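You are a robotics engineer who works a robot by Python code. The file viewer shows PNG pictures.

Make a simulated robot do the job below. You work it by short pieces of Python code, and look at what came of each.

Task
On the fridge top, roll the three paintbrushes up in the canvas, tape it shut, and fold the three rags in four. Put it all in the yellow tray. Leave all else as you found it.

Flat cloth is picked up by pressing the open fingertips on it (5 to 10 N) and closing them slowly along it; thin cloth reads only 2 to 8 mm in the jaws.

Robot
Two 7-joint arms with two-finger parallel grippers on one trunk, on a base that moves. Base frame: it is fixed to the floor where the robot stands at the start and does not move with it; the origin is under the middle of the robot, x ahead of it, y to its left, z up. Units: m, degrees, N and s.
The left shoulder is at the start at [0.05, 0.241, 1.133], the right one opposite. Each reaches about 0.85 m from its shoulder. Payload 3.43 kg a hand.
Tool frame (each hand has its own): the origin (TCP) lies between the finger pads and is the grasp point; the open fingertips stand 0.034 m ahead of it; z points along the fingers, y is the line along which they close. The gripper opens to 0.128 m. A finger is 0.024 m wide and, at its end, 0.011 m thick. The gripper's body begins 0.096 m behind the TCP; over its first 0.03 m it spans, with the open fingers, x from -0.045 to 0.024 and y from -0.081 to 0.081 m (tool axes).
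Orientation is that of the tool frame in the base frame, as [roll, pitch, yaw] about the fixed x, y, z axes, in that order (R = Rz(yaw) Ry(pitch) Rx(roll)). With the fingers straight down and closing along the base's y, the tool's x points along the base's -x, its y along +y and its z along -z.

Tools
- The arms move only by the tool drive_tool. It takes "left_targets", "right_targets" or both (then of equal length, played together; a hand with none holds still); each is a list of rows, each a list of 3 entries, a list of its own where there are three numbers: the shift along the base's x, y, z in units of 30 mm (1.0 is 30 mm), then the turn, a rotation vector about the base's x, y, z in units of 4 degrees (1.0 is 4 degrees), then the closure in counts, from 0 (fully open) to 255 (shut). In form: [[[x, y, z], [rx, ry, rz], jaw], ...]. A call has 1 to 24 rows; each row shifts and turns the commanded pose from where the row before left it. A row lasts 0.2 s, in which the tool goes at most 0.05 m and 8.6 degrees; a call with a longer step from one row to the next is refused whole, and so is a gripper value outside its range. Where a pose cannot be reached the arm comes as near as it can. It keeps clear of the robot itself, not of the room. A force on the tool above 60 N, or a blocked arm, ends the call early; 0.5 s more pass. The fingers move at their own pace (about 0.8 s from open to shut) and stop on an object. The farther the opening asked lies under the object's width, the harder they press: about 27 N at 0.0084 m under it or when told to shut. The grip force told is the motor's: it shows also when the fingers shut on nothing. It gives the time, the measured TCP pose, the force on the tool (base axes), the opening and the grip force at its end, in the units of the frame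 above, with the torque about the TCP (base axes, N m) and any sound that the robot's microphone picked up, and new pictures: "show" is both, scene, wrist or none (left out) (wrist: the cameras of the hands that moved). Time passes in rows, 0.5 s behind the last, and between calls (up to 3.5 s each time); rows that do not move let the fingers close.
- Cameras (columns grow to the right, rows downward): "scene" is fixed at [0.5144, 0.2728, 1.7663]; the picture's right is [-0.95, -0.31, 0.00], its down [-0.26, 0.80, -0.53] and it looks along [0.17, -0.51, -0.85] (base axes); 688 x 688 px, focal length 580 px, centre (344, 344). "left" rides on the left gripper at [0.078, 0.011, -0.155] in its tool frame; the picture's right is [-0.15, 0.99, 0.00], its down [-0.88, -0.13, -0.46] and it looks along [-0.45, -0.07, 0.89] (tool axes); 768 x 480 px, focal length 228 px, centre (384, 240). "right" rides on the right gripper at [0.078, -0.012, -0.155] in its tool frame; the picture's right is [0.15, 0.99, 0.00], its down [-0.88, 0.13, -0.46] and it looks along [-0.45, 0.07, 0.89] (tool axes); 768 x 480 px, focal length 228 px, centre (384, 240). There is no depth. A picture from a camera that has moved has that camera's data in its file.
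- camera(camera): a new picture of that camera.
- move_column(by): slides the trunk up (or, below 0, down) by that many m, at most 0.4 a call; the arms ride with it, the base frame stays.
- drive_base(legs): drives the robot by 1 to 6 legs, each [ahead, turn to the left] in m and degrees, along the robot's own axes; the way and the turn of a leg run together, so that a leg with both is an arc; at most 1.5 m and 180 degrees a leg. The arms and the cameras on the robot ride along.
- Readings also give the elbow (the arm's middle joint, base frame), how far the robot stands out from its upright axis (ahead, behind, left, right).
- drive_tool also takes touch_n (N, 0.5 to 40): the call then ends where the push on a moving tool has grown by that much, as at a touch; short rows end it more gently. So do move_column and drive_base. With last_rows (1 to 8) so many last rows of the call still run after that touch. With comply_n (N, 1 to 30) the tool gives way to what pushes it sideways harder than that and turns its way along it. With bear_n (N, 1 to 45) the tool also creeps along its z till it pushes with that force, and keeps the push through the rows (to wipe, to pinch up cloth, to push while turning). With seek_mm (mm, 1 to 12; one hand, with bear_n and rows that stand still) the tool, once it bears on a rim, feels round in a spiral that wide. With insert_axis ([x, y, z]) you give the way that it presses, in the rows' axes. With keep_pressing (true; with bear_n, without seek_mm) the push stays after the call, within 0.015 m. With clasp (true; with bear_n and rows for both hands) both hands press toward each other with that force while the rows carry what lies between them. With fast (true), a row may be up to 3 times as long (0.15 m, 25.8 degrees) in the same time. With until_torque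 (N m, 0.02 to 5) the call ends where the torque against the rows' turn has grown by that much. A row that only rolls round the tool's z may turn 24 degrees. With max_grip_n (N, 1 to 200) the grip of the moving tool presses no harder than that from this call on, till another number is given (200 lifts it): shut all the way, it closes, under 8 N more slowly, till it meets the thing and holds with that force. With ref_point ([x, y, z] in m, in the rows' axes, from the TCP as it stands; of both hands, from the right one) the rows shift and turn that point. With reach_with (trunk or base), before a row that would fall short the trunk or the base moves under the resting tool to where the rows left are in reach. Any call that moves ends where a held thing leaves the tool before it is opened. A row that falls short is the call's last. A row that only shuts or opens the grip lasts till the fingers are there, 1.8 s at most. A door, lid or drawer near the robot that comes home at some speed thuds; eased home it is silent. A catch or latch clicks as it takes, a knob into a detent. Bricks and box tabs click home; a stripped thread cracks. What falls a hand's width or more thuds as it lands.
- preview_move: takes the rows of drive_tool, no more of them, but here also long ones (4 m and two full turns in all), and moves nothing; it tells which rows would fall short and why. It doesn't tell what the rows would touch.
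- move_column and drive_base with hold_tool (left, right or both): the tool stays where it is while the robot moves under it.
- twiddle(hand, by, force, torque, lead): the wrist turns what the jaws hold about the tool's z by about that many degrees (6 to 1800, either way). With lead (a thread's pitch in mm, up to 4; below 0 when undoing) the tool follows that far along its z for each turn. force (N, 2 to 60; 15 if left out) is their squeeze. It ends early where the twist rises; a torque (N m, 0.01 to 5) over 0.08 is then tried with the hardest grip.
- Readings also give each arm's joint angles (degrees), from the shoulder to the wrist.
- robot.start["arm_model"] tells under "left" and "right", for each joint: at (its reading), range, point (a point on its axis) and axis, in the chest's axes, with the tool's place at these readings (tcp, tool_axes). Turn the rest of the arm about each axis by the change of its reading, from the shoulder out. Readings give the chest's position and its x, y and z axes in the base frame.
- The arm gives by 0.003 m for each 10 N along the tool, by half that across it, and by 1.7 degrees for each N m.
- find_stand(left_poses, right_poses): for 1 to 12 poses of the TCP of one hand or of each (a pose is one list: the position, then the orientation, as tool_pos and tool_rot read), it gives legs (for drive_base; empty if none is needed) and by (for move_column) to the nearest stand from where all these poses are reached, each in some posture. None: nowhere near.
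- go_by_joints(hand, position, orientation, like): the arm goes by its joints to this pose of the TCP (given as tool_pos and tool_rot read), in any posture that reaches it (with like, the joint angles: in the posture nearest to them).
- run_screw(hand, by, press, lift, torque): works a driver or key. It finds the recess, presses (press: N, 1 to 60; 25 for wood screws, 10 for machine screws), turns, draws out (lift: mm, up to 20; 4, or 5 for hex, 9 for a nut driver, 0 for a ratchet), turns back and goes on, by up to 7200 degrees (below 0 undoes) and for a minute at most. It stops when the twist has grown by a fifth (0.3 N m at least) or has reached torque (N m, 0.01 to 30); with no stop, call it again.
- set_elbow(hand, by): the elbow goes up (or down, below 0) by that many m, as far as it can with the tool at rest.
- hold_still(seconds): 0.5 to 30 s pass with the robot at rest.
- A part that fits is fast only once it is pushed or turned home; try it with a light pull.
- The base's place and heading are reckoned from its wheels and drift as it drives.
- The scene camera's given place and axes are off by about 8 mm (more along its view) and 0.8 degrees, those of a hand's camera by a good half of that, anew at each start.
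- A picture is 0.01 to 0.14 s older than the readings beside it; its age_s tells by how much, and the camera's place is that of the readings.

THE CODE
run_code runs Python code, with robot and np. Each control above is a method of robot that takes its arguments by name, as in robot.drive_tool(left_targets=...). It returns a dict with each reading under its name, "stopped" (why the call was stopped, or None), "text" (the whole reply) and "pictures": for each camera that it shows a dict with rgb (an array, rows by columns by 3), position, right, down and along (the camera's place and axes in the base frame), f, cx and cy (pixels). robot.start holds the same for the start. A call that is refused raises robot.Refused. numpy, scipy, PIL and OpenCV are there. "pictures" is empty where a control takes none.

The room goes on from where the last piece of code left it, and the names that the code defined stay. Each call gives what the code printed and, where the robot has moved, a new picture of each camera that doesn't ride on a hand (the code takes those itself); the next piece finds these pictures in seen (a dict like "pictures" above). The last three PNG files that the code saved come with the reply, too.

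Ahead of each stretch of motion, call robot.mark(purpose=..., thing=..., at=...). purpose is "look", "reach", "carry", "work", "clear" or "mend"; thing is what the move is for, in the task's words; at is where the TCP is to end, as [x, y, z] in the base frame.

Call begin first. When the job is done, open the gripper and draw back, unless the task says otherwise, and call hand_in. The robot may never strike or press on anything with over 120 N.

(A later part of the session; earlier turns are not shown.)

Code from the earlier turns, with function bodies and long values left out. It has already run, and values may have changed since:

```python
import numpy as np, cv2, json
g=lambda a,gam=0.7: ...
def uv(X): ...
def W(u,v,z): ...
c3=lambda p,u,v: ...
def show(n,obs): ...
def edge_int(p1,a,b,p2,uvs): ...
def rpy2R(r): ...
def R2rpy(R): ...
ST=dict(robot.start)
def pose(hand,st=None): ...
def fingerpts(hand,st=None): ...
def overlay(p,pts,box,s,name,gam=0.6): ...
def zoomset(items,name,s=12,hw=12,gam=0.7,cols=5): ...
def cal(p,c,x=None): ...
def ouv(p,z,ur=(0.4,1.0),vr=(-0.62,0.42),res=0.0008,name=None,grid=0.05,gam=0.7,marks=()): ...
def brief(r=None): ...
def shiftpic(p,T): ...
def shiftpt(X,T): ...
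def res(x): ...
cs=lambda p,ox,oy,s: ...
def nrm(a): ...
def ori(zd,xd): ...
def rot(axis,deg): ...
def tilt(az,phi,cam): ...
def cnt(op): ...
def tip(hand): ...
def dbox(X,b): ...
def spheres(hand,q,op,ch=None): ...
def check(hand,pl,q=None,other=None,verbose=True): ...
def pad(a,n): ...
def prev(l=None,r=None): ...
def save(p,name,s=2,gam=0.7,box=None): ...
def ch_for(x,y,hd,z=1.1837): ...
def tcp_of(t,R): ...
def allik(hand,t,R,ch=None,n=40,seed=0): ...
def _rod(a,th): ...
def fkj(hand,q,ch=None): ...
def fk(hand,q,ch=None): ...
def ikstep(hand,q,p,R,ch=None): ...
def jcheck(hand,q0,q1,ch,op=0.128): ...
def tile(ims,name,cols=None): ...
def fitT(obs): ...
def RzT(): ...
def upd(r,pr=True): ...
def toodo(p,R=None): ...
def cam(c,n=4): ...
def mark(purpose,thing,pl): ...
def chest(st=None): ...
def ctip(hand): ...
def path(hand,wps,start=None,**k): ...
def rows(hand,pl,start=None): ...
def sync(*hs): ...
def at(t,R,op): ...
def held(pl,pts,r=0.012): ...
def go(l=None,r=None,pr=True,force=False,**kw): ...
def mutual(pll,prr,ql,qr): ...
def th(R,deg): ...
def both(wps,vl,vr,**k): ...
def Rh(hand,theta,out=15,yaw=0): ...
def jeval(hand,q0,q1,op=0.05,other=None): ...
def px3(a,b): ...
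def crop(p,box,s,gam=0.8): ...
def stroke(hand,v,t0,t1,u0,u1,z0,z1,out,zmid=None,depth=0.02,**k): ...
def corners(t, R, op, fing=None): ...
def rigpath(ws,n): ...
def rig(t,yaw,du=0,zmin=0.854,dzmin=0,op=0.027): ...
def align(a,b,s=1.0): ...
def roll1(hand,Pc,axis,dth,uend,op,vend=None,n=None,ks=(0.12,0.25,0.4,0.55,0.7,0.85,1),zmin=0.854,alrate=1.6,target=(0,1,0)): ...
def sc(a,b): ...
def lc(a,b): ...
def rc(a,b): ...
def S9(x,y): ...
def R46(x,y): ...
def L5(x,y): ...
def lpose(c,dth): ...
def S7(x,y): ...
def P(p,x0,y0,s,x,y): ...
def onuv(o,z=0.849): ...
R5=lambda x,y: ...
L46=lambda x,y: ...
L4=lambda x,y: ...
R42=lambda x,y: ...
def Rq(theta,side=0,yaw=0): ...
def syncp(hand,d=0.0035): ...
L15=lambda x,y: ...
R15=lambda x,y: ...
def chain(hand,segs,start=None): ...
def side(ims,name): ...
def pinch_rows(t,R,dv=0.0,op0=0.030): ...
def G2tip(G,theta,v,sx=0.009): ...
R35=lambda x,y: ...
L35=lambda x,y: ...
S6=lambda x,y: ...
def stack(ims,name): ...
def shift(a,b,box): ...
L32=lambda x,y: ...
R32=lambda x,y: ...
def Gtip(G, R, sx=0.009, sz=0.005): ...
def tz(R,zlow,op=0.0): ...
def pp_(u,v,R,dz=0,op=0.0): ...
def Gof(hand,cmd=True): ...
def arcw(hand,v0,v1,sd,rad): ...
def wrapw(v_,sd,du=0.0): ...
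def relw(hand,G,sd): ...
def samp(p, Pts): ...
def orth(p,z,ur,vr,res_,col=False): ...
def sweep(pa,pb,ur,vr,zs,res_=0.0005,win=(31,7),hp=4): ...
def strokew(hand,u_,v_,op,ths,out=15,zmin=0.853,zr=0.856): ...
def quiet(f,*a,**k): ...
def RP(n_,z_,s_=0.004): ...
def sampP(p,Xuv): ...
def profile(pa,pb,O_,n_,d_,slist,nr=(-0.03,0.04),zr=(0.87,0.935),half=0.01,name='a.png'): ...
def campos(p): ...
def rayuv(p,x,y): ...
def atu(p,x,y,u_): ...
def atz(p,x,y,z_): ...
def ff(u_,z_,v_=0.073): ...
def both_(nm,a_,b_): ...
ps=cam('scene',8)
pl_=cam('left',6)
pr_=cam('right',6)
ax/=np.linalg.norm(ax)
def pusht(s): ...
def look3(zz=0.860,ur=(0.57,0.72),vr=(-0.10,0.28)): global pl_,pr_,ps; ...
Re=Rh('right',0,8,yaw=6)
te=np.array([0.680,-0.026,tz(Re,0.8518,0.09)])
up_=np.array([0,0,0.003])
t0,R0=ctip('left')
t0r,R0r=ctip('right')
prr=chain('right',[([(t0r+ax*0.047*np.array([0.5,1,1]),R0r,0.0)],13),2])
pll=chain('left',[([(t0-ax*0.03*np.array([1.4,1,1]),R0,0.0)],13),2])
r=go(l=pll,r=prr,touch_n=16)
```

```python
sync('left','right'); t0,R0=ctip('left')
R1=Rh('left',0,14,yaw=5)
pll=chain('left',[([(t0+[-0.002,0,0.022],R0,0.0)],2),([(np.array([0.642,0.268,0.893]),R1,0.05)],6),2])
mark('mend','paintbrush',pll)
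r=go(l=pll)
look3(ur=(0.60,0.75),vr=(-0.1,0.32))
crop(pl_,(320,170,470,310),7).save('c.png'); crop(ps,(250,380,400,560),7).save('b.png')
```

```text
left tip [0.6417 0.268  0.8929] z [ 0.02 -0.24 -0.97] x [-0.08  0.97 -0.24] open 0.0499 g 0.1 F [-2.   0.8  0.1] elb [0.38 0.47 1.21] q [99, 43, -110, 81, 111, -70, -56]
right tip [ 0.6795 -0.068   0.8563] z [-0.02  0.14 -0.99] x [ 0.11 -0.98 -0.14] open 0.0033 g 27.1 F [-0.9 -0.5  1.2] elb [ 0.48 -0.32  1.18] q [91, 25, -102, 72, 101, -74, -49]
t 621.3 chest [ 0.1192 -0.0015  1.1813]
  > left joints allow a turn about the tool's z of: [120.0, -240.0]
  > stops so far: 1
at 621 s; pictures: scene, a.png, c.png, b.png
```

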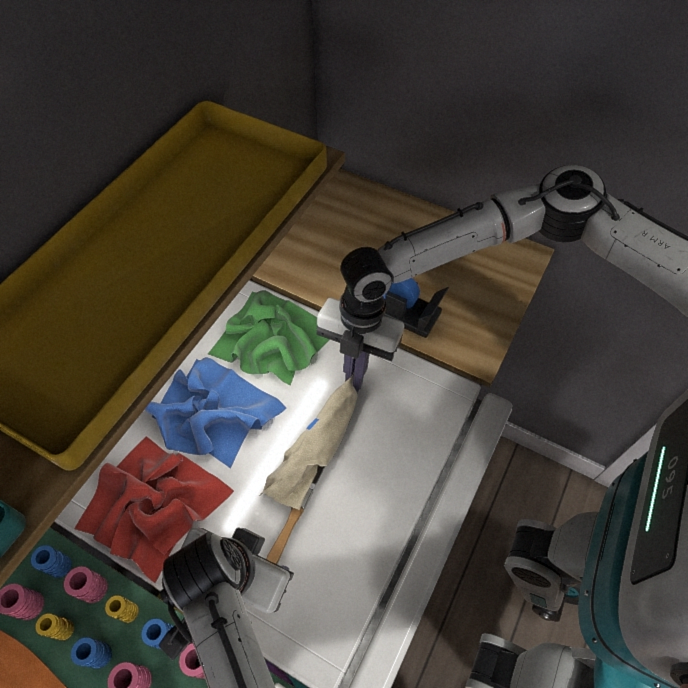

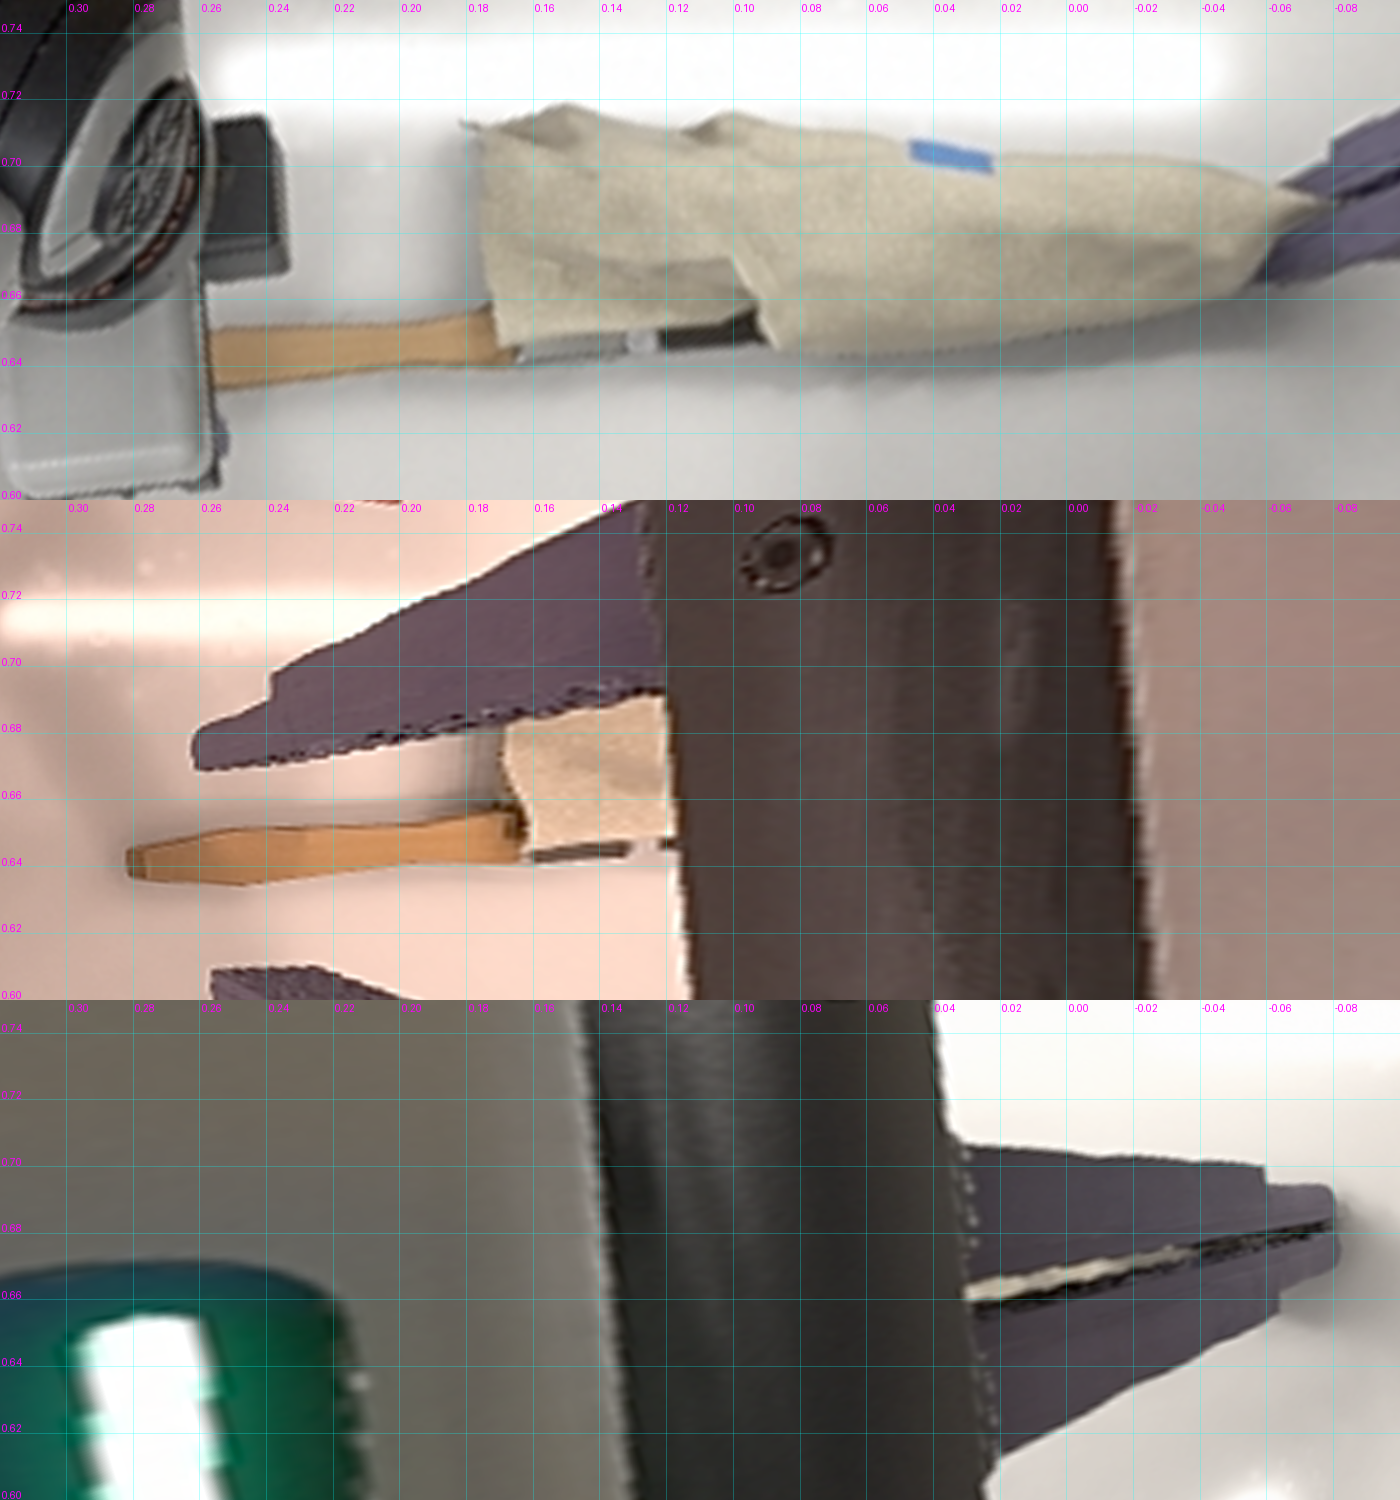

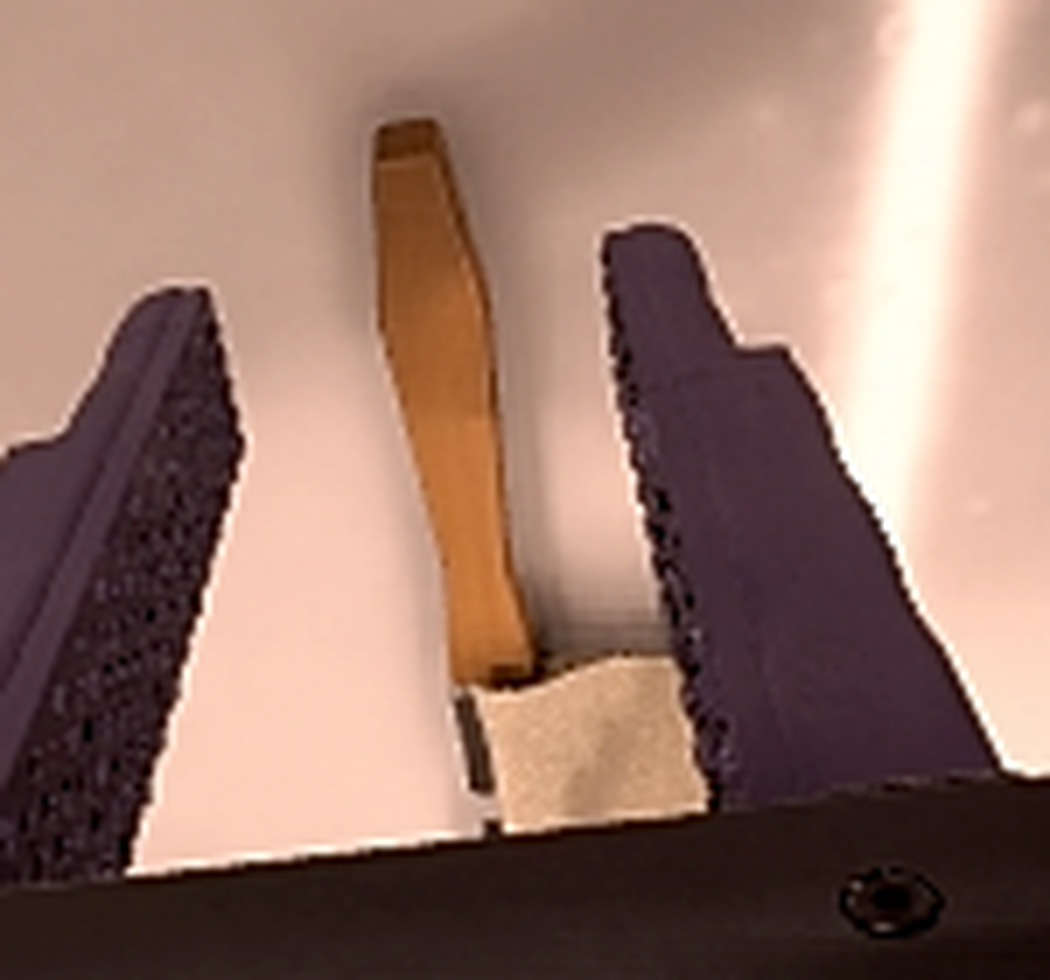

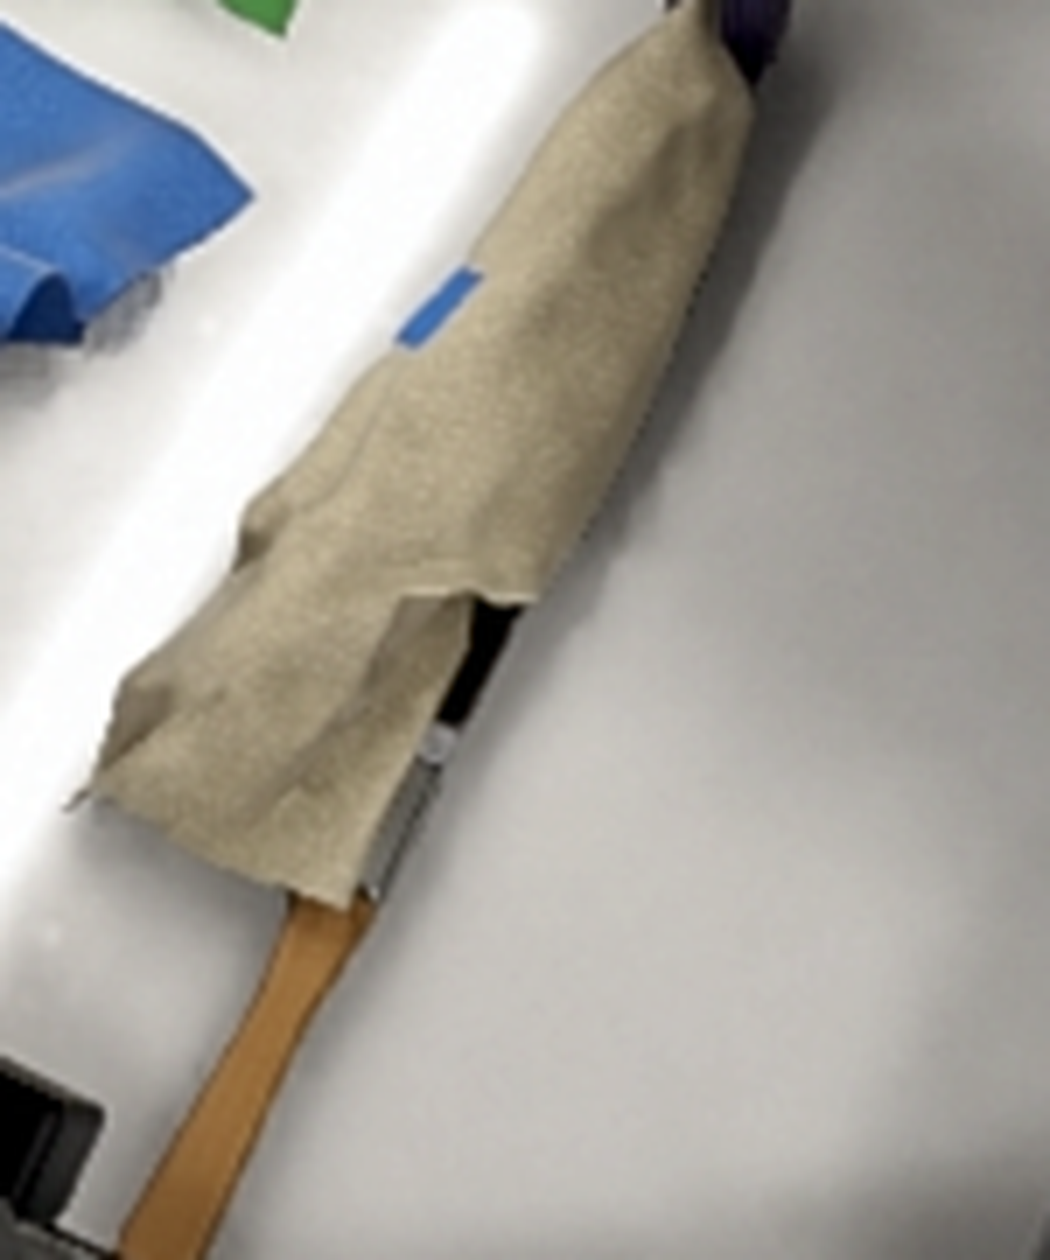

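```python
Rb=Rh('left',0,3,yaw=4.5)
tb=np.array([0.6435,0.250,tz(Rb,0.8522,0.03)]); print(tb)
pll=chain('left',[([(tb+[0,0.002,0.012],Rb,0.036),(tb,Rb,0.034)],6),([(tb,Rb,0.0)],1),2])
mark('mend','paintbrush',pll)
r=go(l=pll,max_grip_n=200)
pl_=cam('left',3); crop(pl_,(320,170,470,310),6).save('c.png')
if ST['left_opening']>0.011:
    ax=np.array([0.078,-1,0]); ax/=np.linalg.norm(ax)
    t0,R0=ctip('left'); t0r,R0r=ctip('right')
    prr=chain('right',[([(t0r+[0,-0.02,0],R0r,0.0)],8),2])
    pll=chain('left',[([(t0-ax*0.022+[0,0,0.001],R0,0.0)],8),2])
    r=go(l=pll,r=prr,touch_n=14)
    look3(ur=(0.60,0.75),vr=(-0.1,0.32)); crop(ps,(250,370,400,560),7).save('b.png')
```

```text
[0.6435     0.25       0.85282803]
left tip [0.6438 0.2501 0.8529] z [ 0.   -0.05 -1.  ] x [-0.08  1.   -0.05] open 0.0169 g 27.1 F [-0.4 -0.5  2.6] elb [0.41 0.43 1.22] q [99, 33, -115, 80, 104, -70, -46]
right tip [ 0.6795 -0.068   0.8562] z [-0.02  0.14 -0.99] x [ 0.11 -0.98 -0.14] open 0.0033 g 27.1 F [-1.  -0.8  1.4] elb [ 0.48 -0.32  1.18] q [90, 25, -102, 72, 101, -74, -49]
t 624.0 chest [ 0.1192 -0.0015  1.1817]
  > left joints allow a turn about the tool's z of: [120.0, -230.0]
  > stops so far: 1
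left tip [0.642  0.2716 0.8536] z [ 0.   -0.05 -1.  ] x [-0.08  1.   -0.05] open 0.0169 g 27.8 F [-0.3 -1.8 -0.2] elb [0.4  0.45 1.21] q [99, 36, -115, 80, 103, -70, -48]
right tip [ 0.6797 -0.0878  0.8562] z [-0.02  0.14 -0.99] x [ 0.11 -0.98 -0.14] open 0.0033 g 27.0 F [0.7 0.  1.4] elb [ 0.47 -0.33  1.18] q [90, 28, -102, 73, 100, -74, -50]
t 626.2 chest [ 0.1193 -0.0015  1.1816]
  > left joints allow a turn about the tool's z of: [120.0, -230.0]
  > right joints allow a turn about the tool's z of: [230.0, -120.0]
  > stops so far: 1
at 626 s; pictures: scene, c.png, a.png, b.png
```

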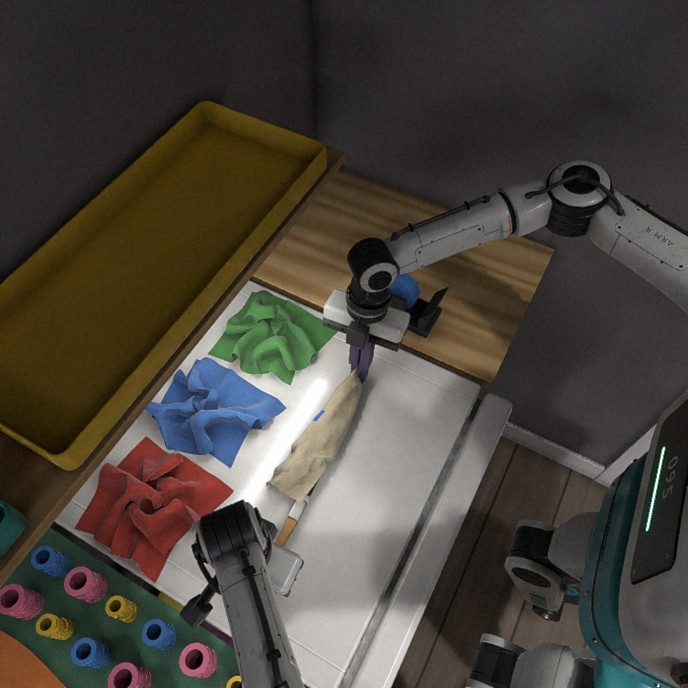

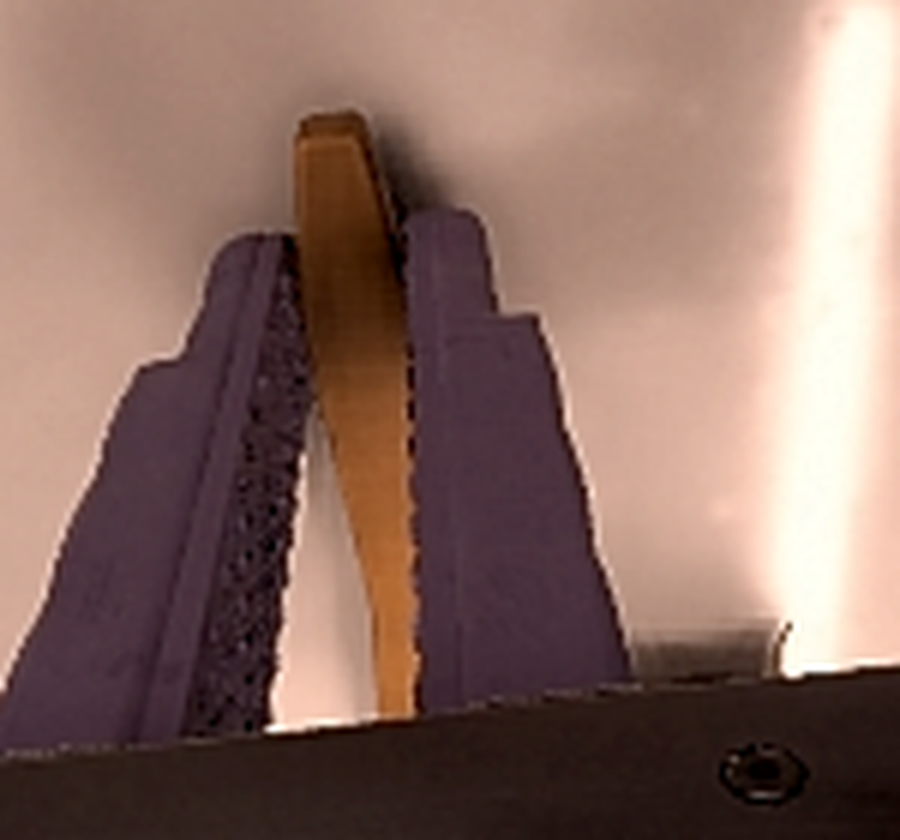

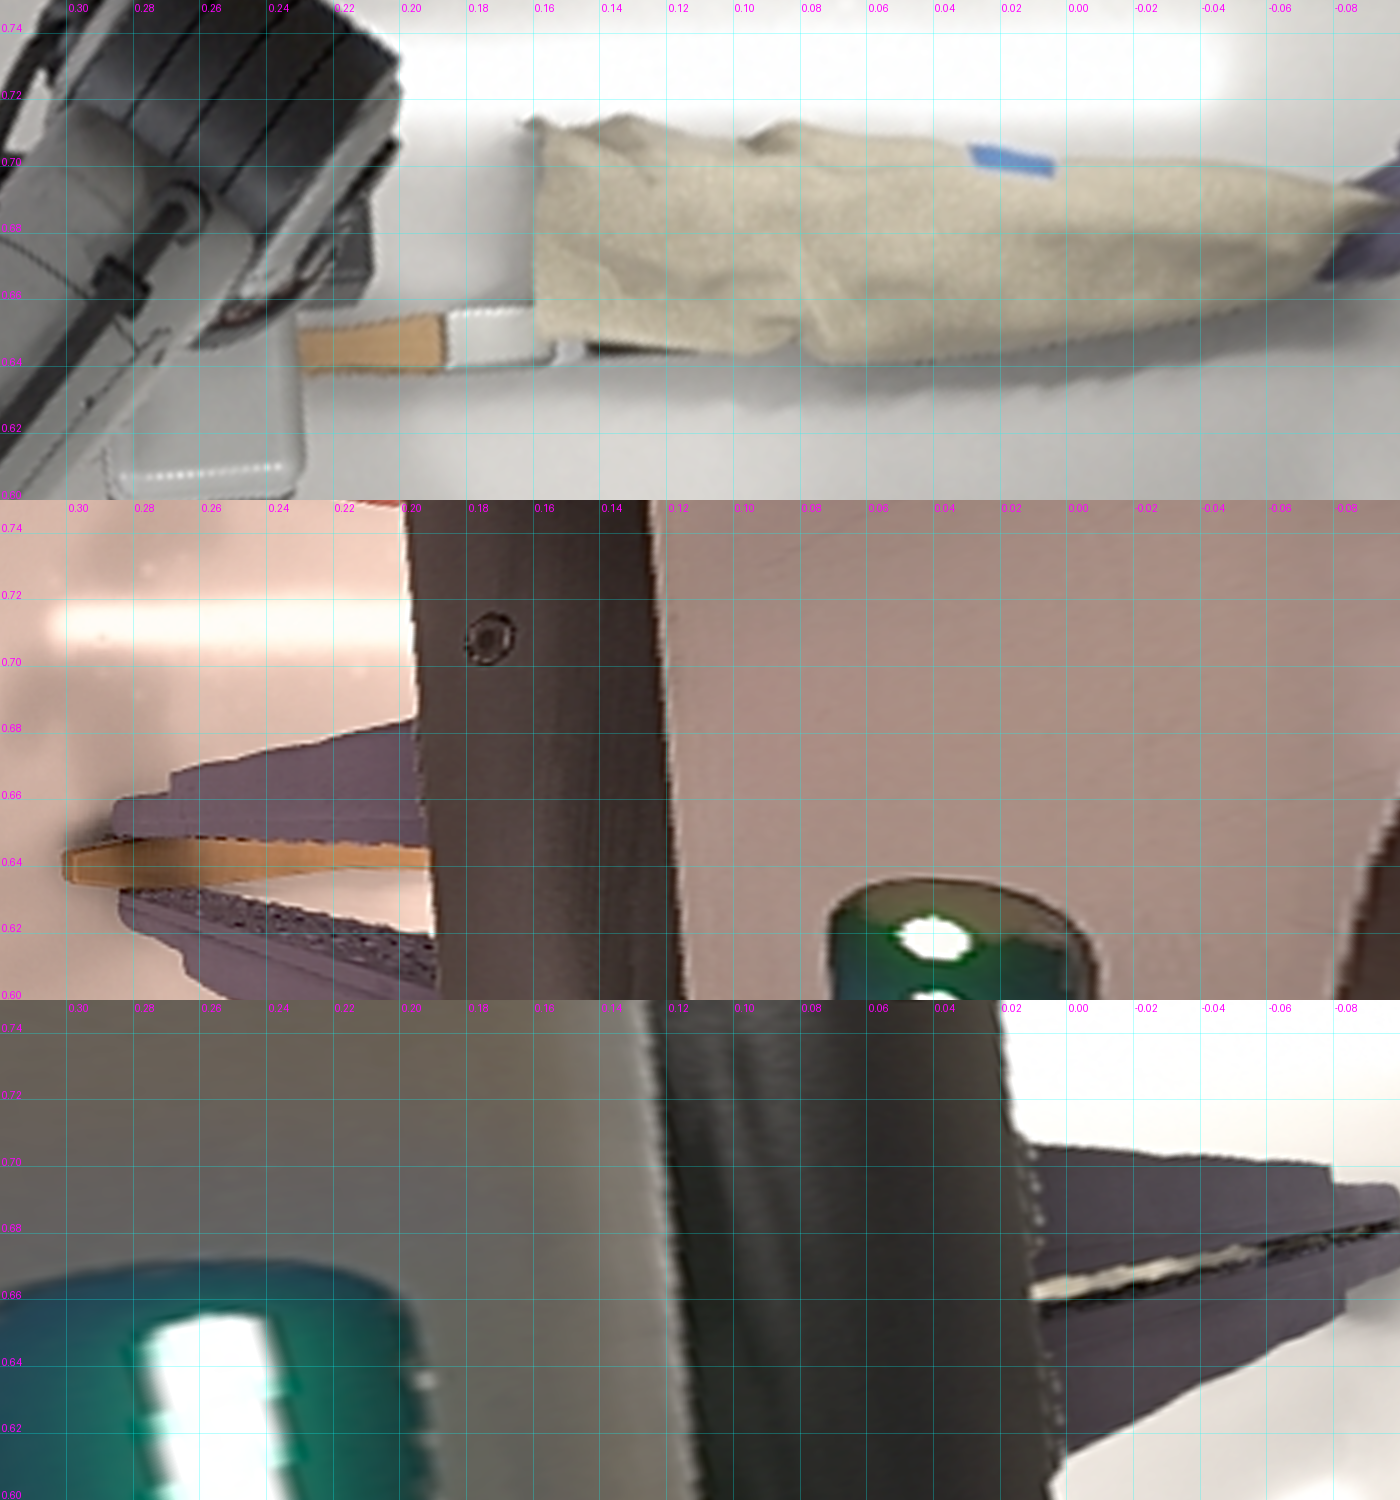

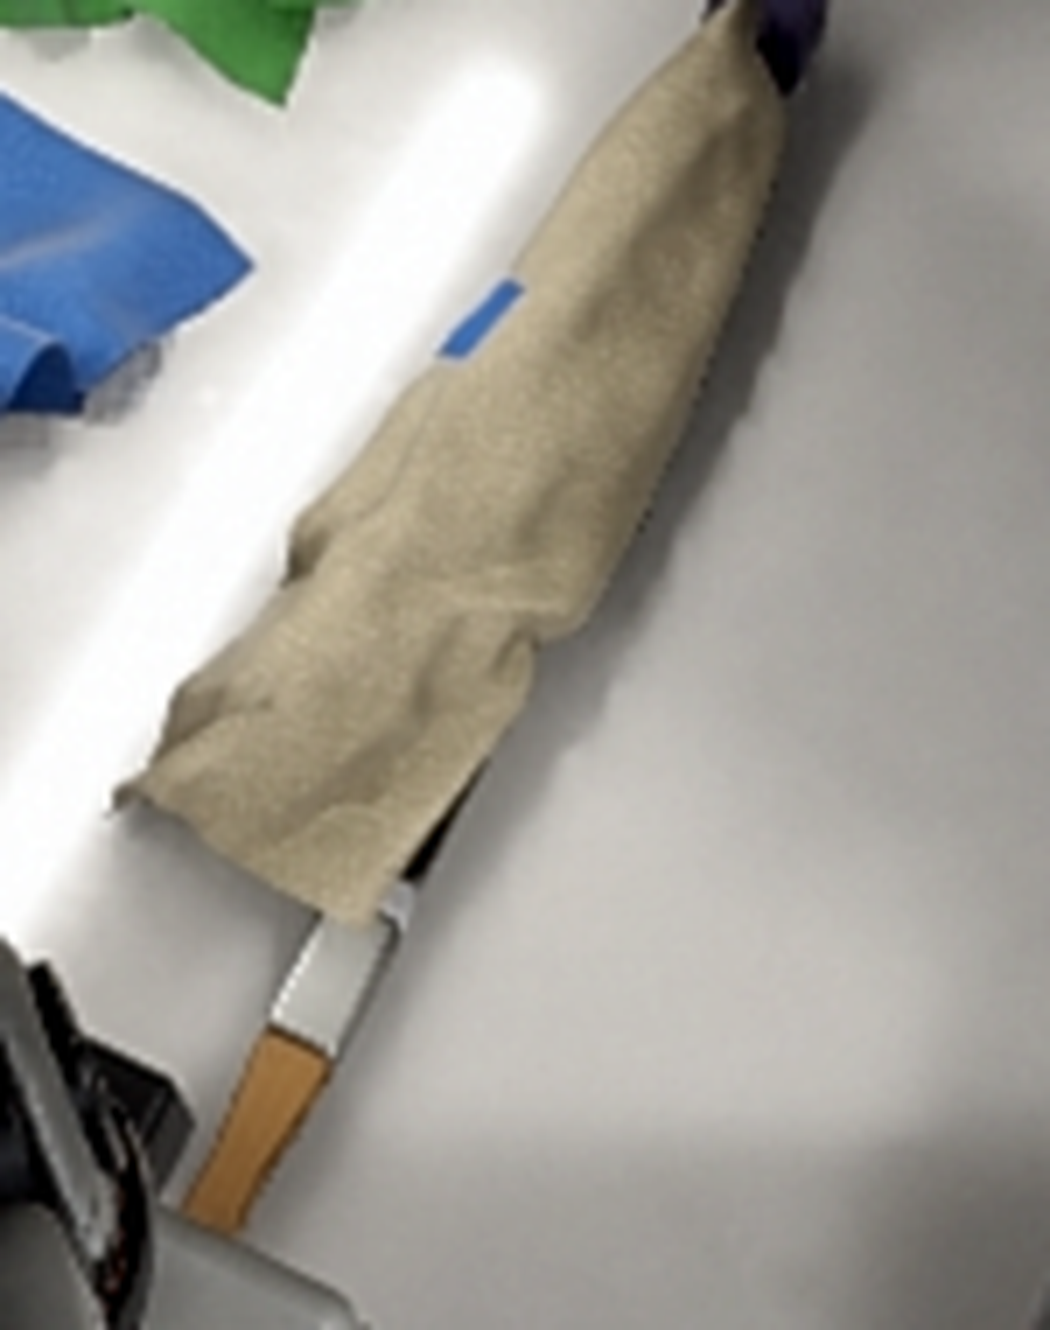

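```python
t0,R0=ctip('left'); t0r,R0r=ctip('right')
t1=t0-ax*0.040+[0,0,-0.0008]
R1=Rh('left',0,33,yaw=0)
prr=chain('right',[([(t0r+[0,-0.025,0],R0r,0.0)],6),1])
pll=chain('left',[([(t1,R0,0.0)],6),([(t1,R0,0.034)],1),1,([(t1+[0.002,-0.004,0.022],R0,0.04),(np.array([0.675,0.205,0.882]),R1,0.10)],12)])
ql=check('left',pll); qr=check('right',prr)
mark('mend','paintbrush',pll)
r=go(l=pll,r=prr)
look3(ur=(0.60,0.75),vr=(-0.13,0.35)); crop(ps,(250,360,400,560),6).save('b.png')
pl_=cam('left',10); crop(pl_,(330,190,460,310),9,gam=0.55).save('c.png')
```

```text
left 20 rows err 0.0001 q_end [88, 38, -101, 66, 126, -67, -76] elb [0.4  0.45 1.17] wrist [0.68 0.35 1.11]
   near: {'rags': (0.035, 'fing', 19), 'roll': (0.048, 'fing', 19)}
right 7 rows err 0.0 q_end [91, 32, -102, 74, 100, -74, -52] elb [ 0.46 -0.35  1.18] wrist [ 0.68 -0.15  1.12]
   near: {}
left tip [0.6753 0.2047 0.8825] z [ 0.   -0.55 -0.84] x [ 0.    0.84 -0.55] open 0.1008 g 0.1 F [-2.   2.2  0.4] elb [0.4  0.45 1.17] q [88, 38, -101, 66, 127, -67, -76]
right tip [ 0.6793 -0.1131  0.8565] z [-0.02  0.14 -0.99] x [ 0.11 -0.98 -0.14] open 0.0033 g 27.6 F [-0.4 -0.1  0.6] elb [ 0.46 -0.35  1.18] q [90, 32, -102, 74, 100, -74, -52]
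t 631.2 chest [ 0.1193 -0.0015  1.1814]
  > left joints allow a turn about the tool's z of: [100.0, -260.0]
  > right joints allow a turn about the tool's z of: [240.0, -120.0]
  > stops so far: 1
at 631 s; pictures: scene, a.png, b.png, c.png
```

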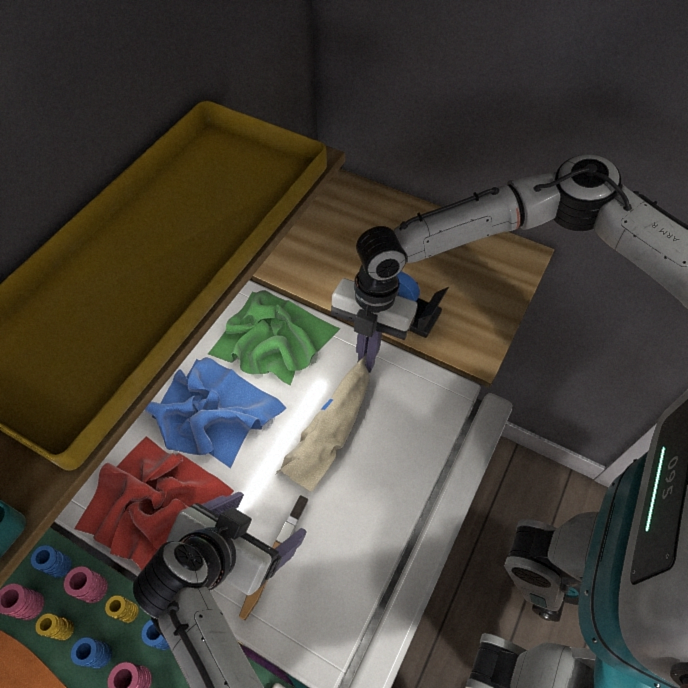

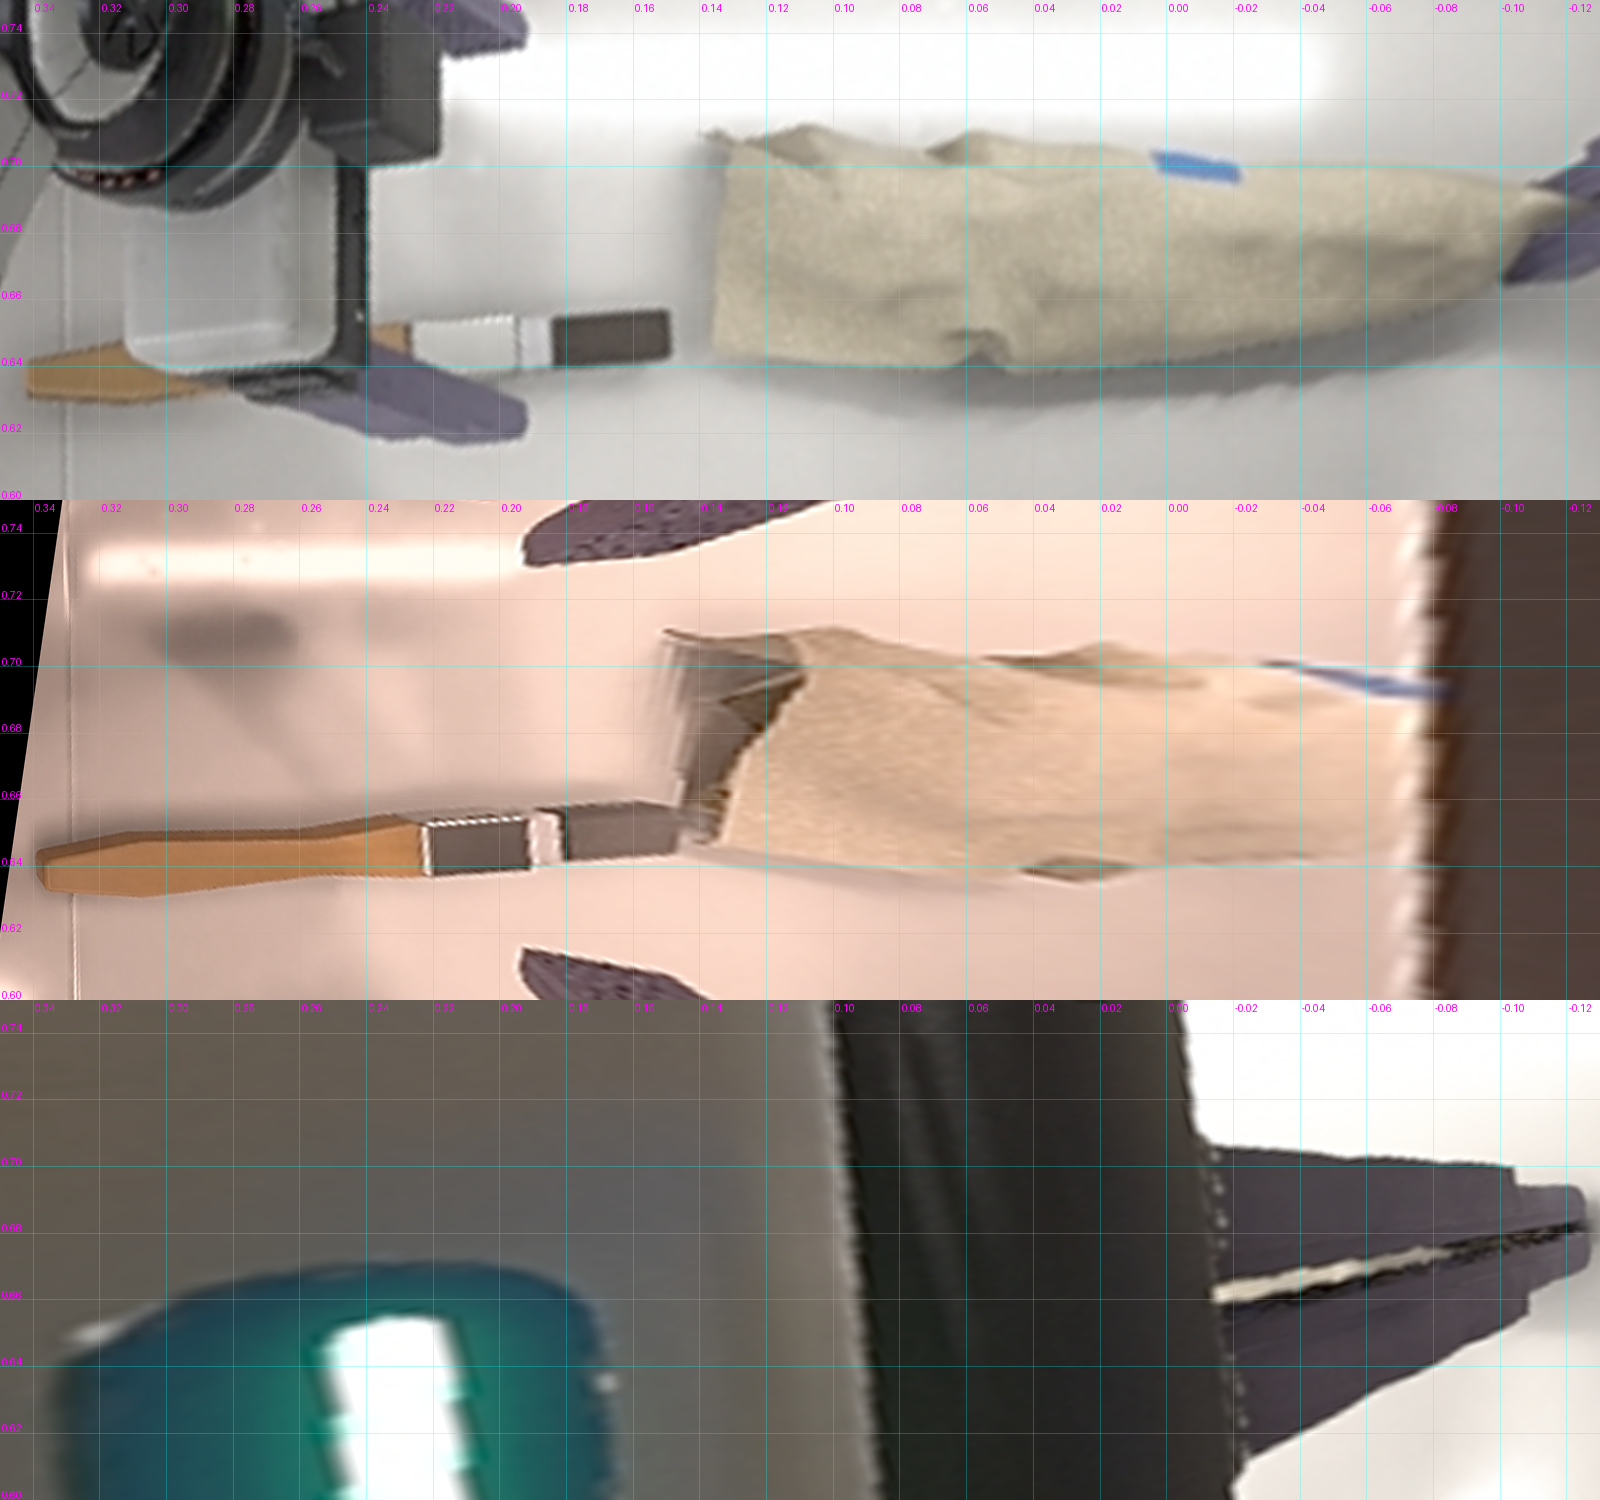

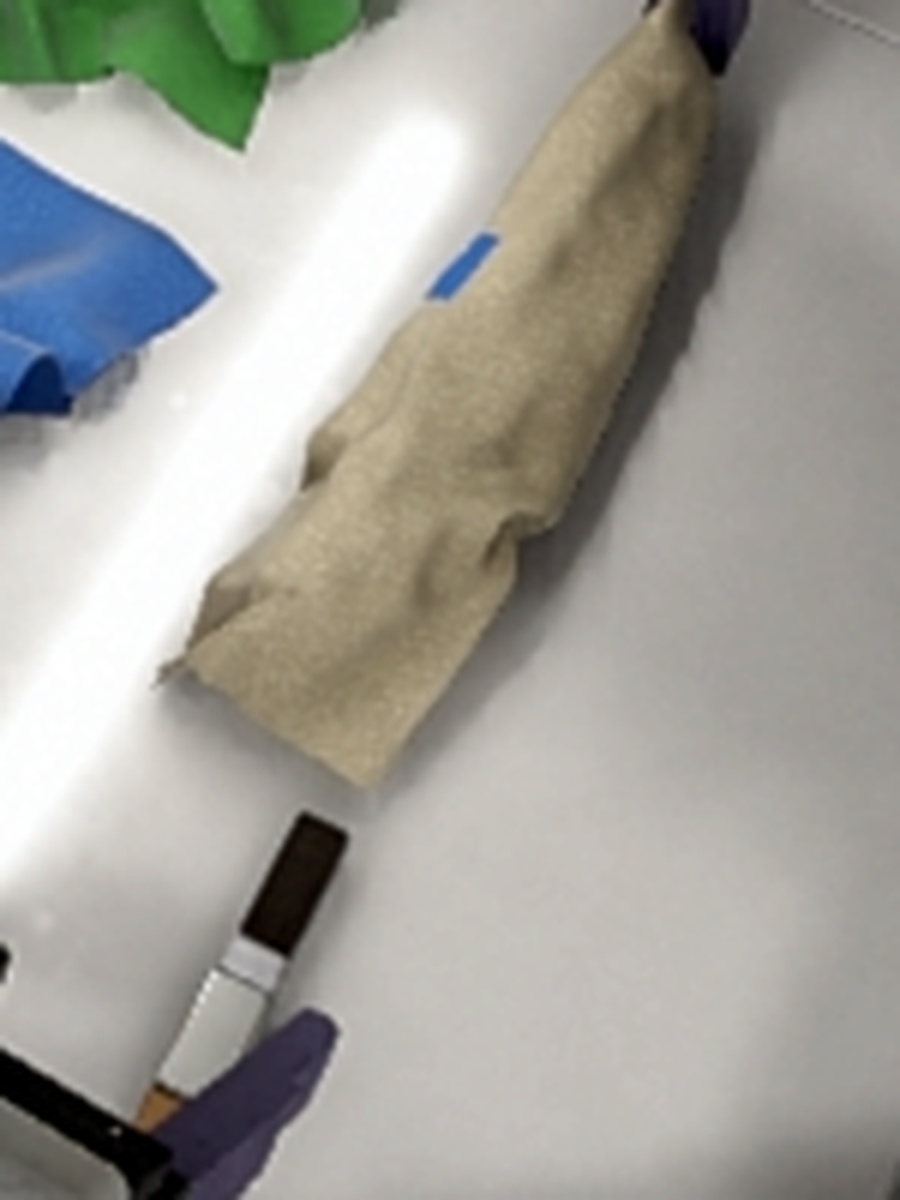

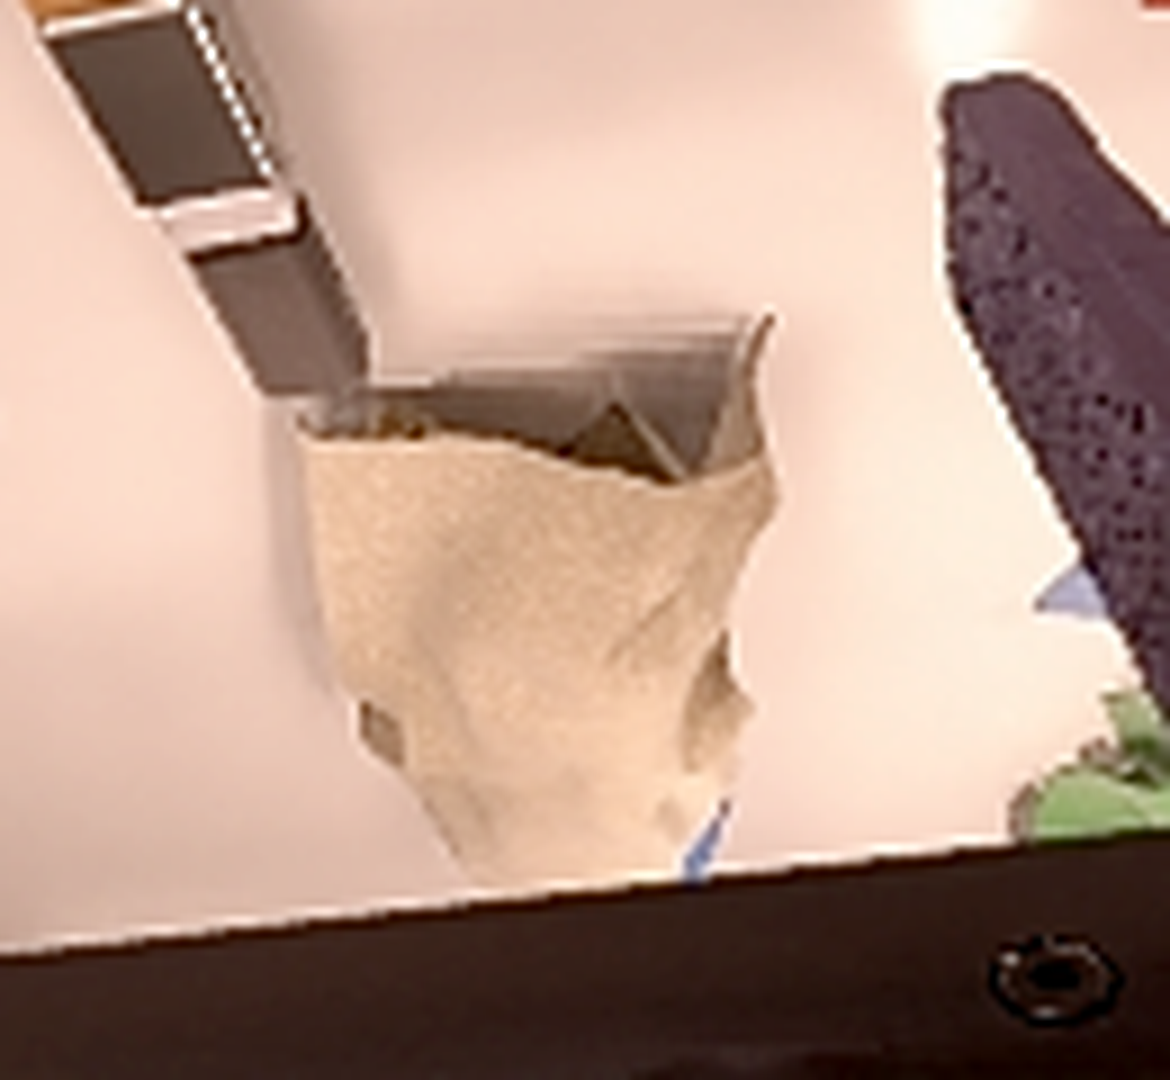

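```python
t0r,R0r=ctip('right'); Rm=Rh('right',0,20,yaw=0)
prr=chain('right',[([(t0r+[0,0,-0.002],R0r,0.05)],1),1,([(t0r+[0,-0.006,0.05],R0r,0.07),(np.array([0.678,0.02,0.925]),Rm,0.09),(np.array([0.677,0.108,0.897]),Rm,0.098)],14)])
qr=check('right',prr); pll=[at(*ctip('left'),0.1)]; mutual(pll,prr,check('left',pll),qr)
mark('mend','canvas roll',prr)
r=go(r=prr)
look3(zz=0.865,ur=(0.60,0.75),vr=(-0.14,0.25)); crop(ps,(250,350,400,560),6).save('b.png')
pl_=cam('left',10); side([crop(pl_,(330,190,460,310),7,gam=0.55),crop(pr_,(300,20,480,300),4)],'c.png')
```

```text
right 16 rows err 0.0001 q_end [90, 7, -97, 60, 105, -68, -37] elb [ 0.49 -0.22  1.18] wrist [0.68 0.02 1.15]
   near: {'rags': (0.035, 'fing', 1)}
left 1 rows err 0.0 q_end [88, 38, -101, 66, 127, -67, -76] elb [0.4  0.45 1.17] wrist [0.68 0.35 1.11]
   near: {'rags': (0.035, 'fing', 0), 'roll': (0.048, 'fing', 0)}
   mutual (0.127, 'fing', 'fing', 15)
left tip [0.6754 0.2048 0.8825] z [ 0.   -0.55 -0.84] x [ 0.    0.84 -0.55] open 0.1008 g 0.0 F [-1.1  2.2  1.2] elb [0.4  0.45 1.17] q [88, 38, -101, 66, 127, -67, -76]
right tip [0.6773 0.108  0.8967] z [-0.    0.34 -0.94] x [-0.   -0.94 -0.34] open 0.0973 g 0.1 F [ 0.2 -1.3  2.1] elb [ 0.49 -0.22  1.18] q [90, 7, -96, 59, 105, -68, -38]
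t 634.8 chest [ 0.1193 -0.0015  1.1818]
  > right joints allow a turn about the tool's z of: [230.0, -130.0]
  > stops so far: 1
at 635 s; pictures: scene, a.png, b.png, c.png
```

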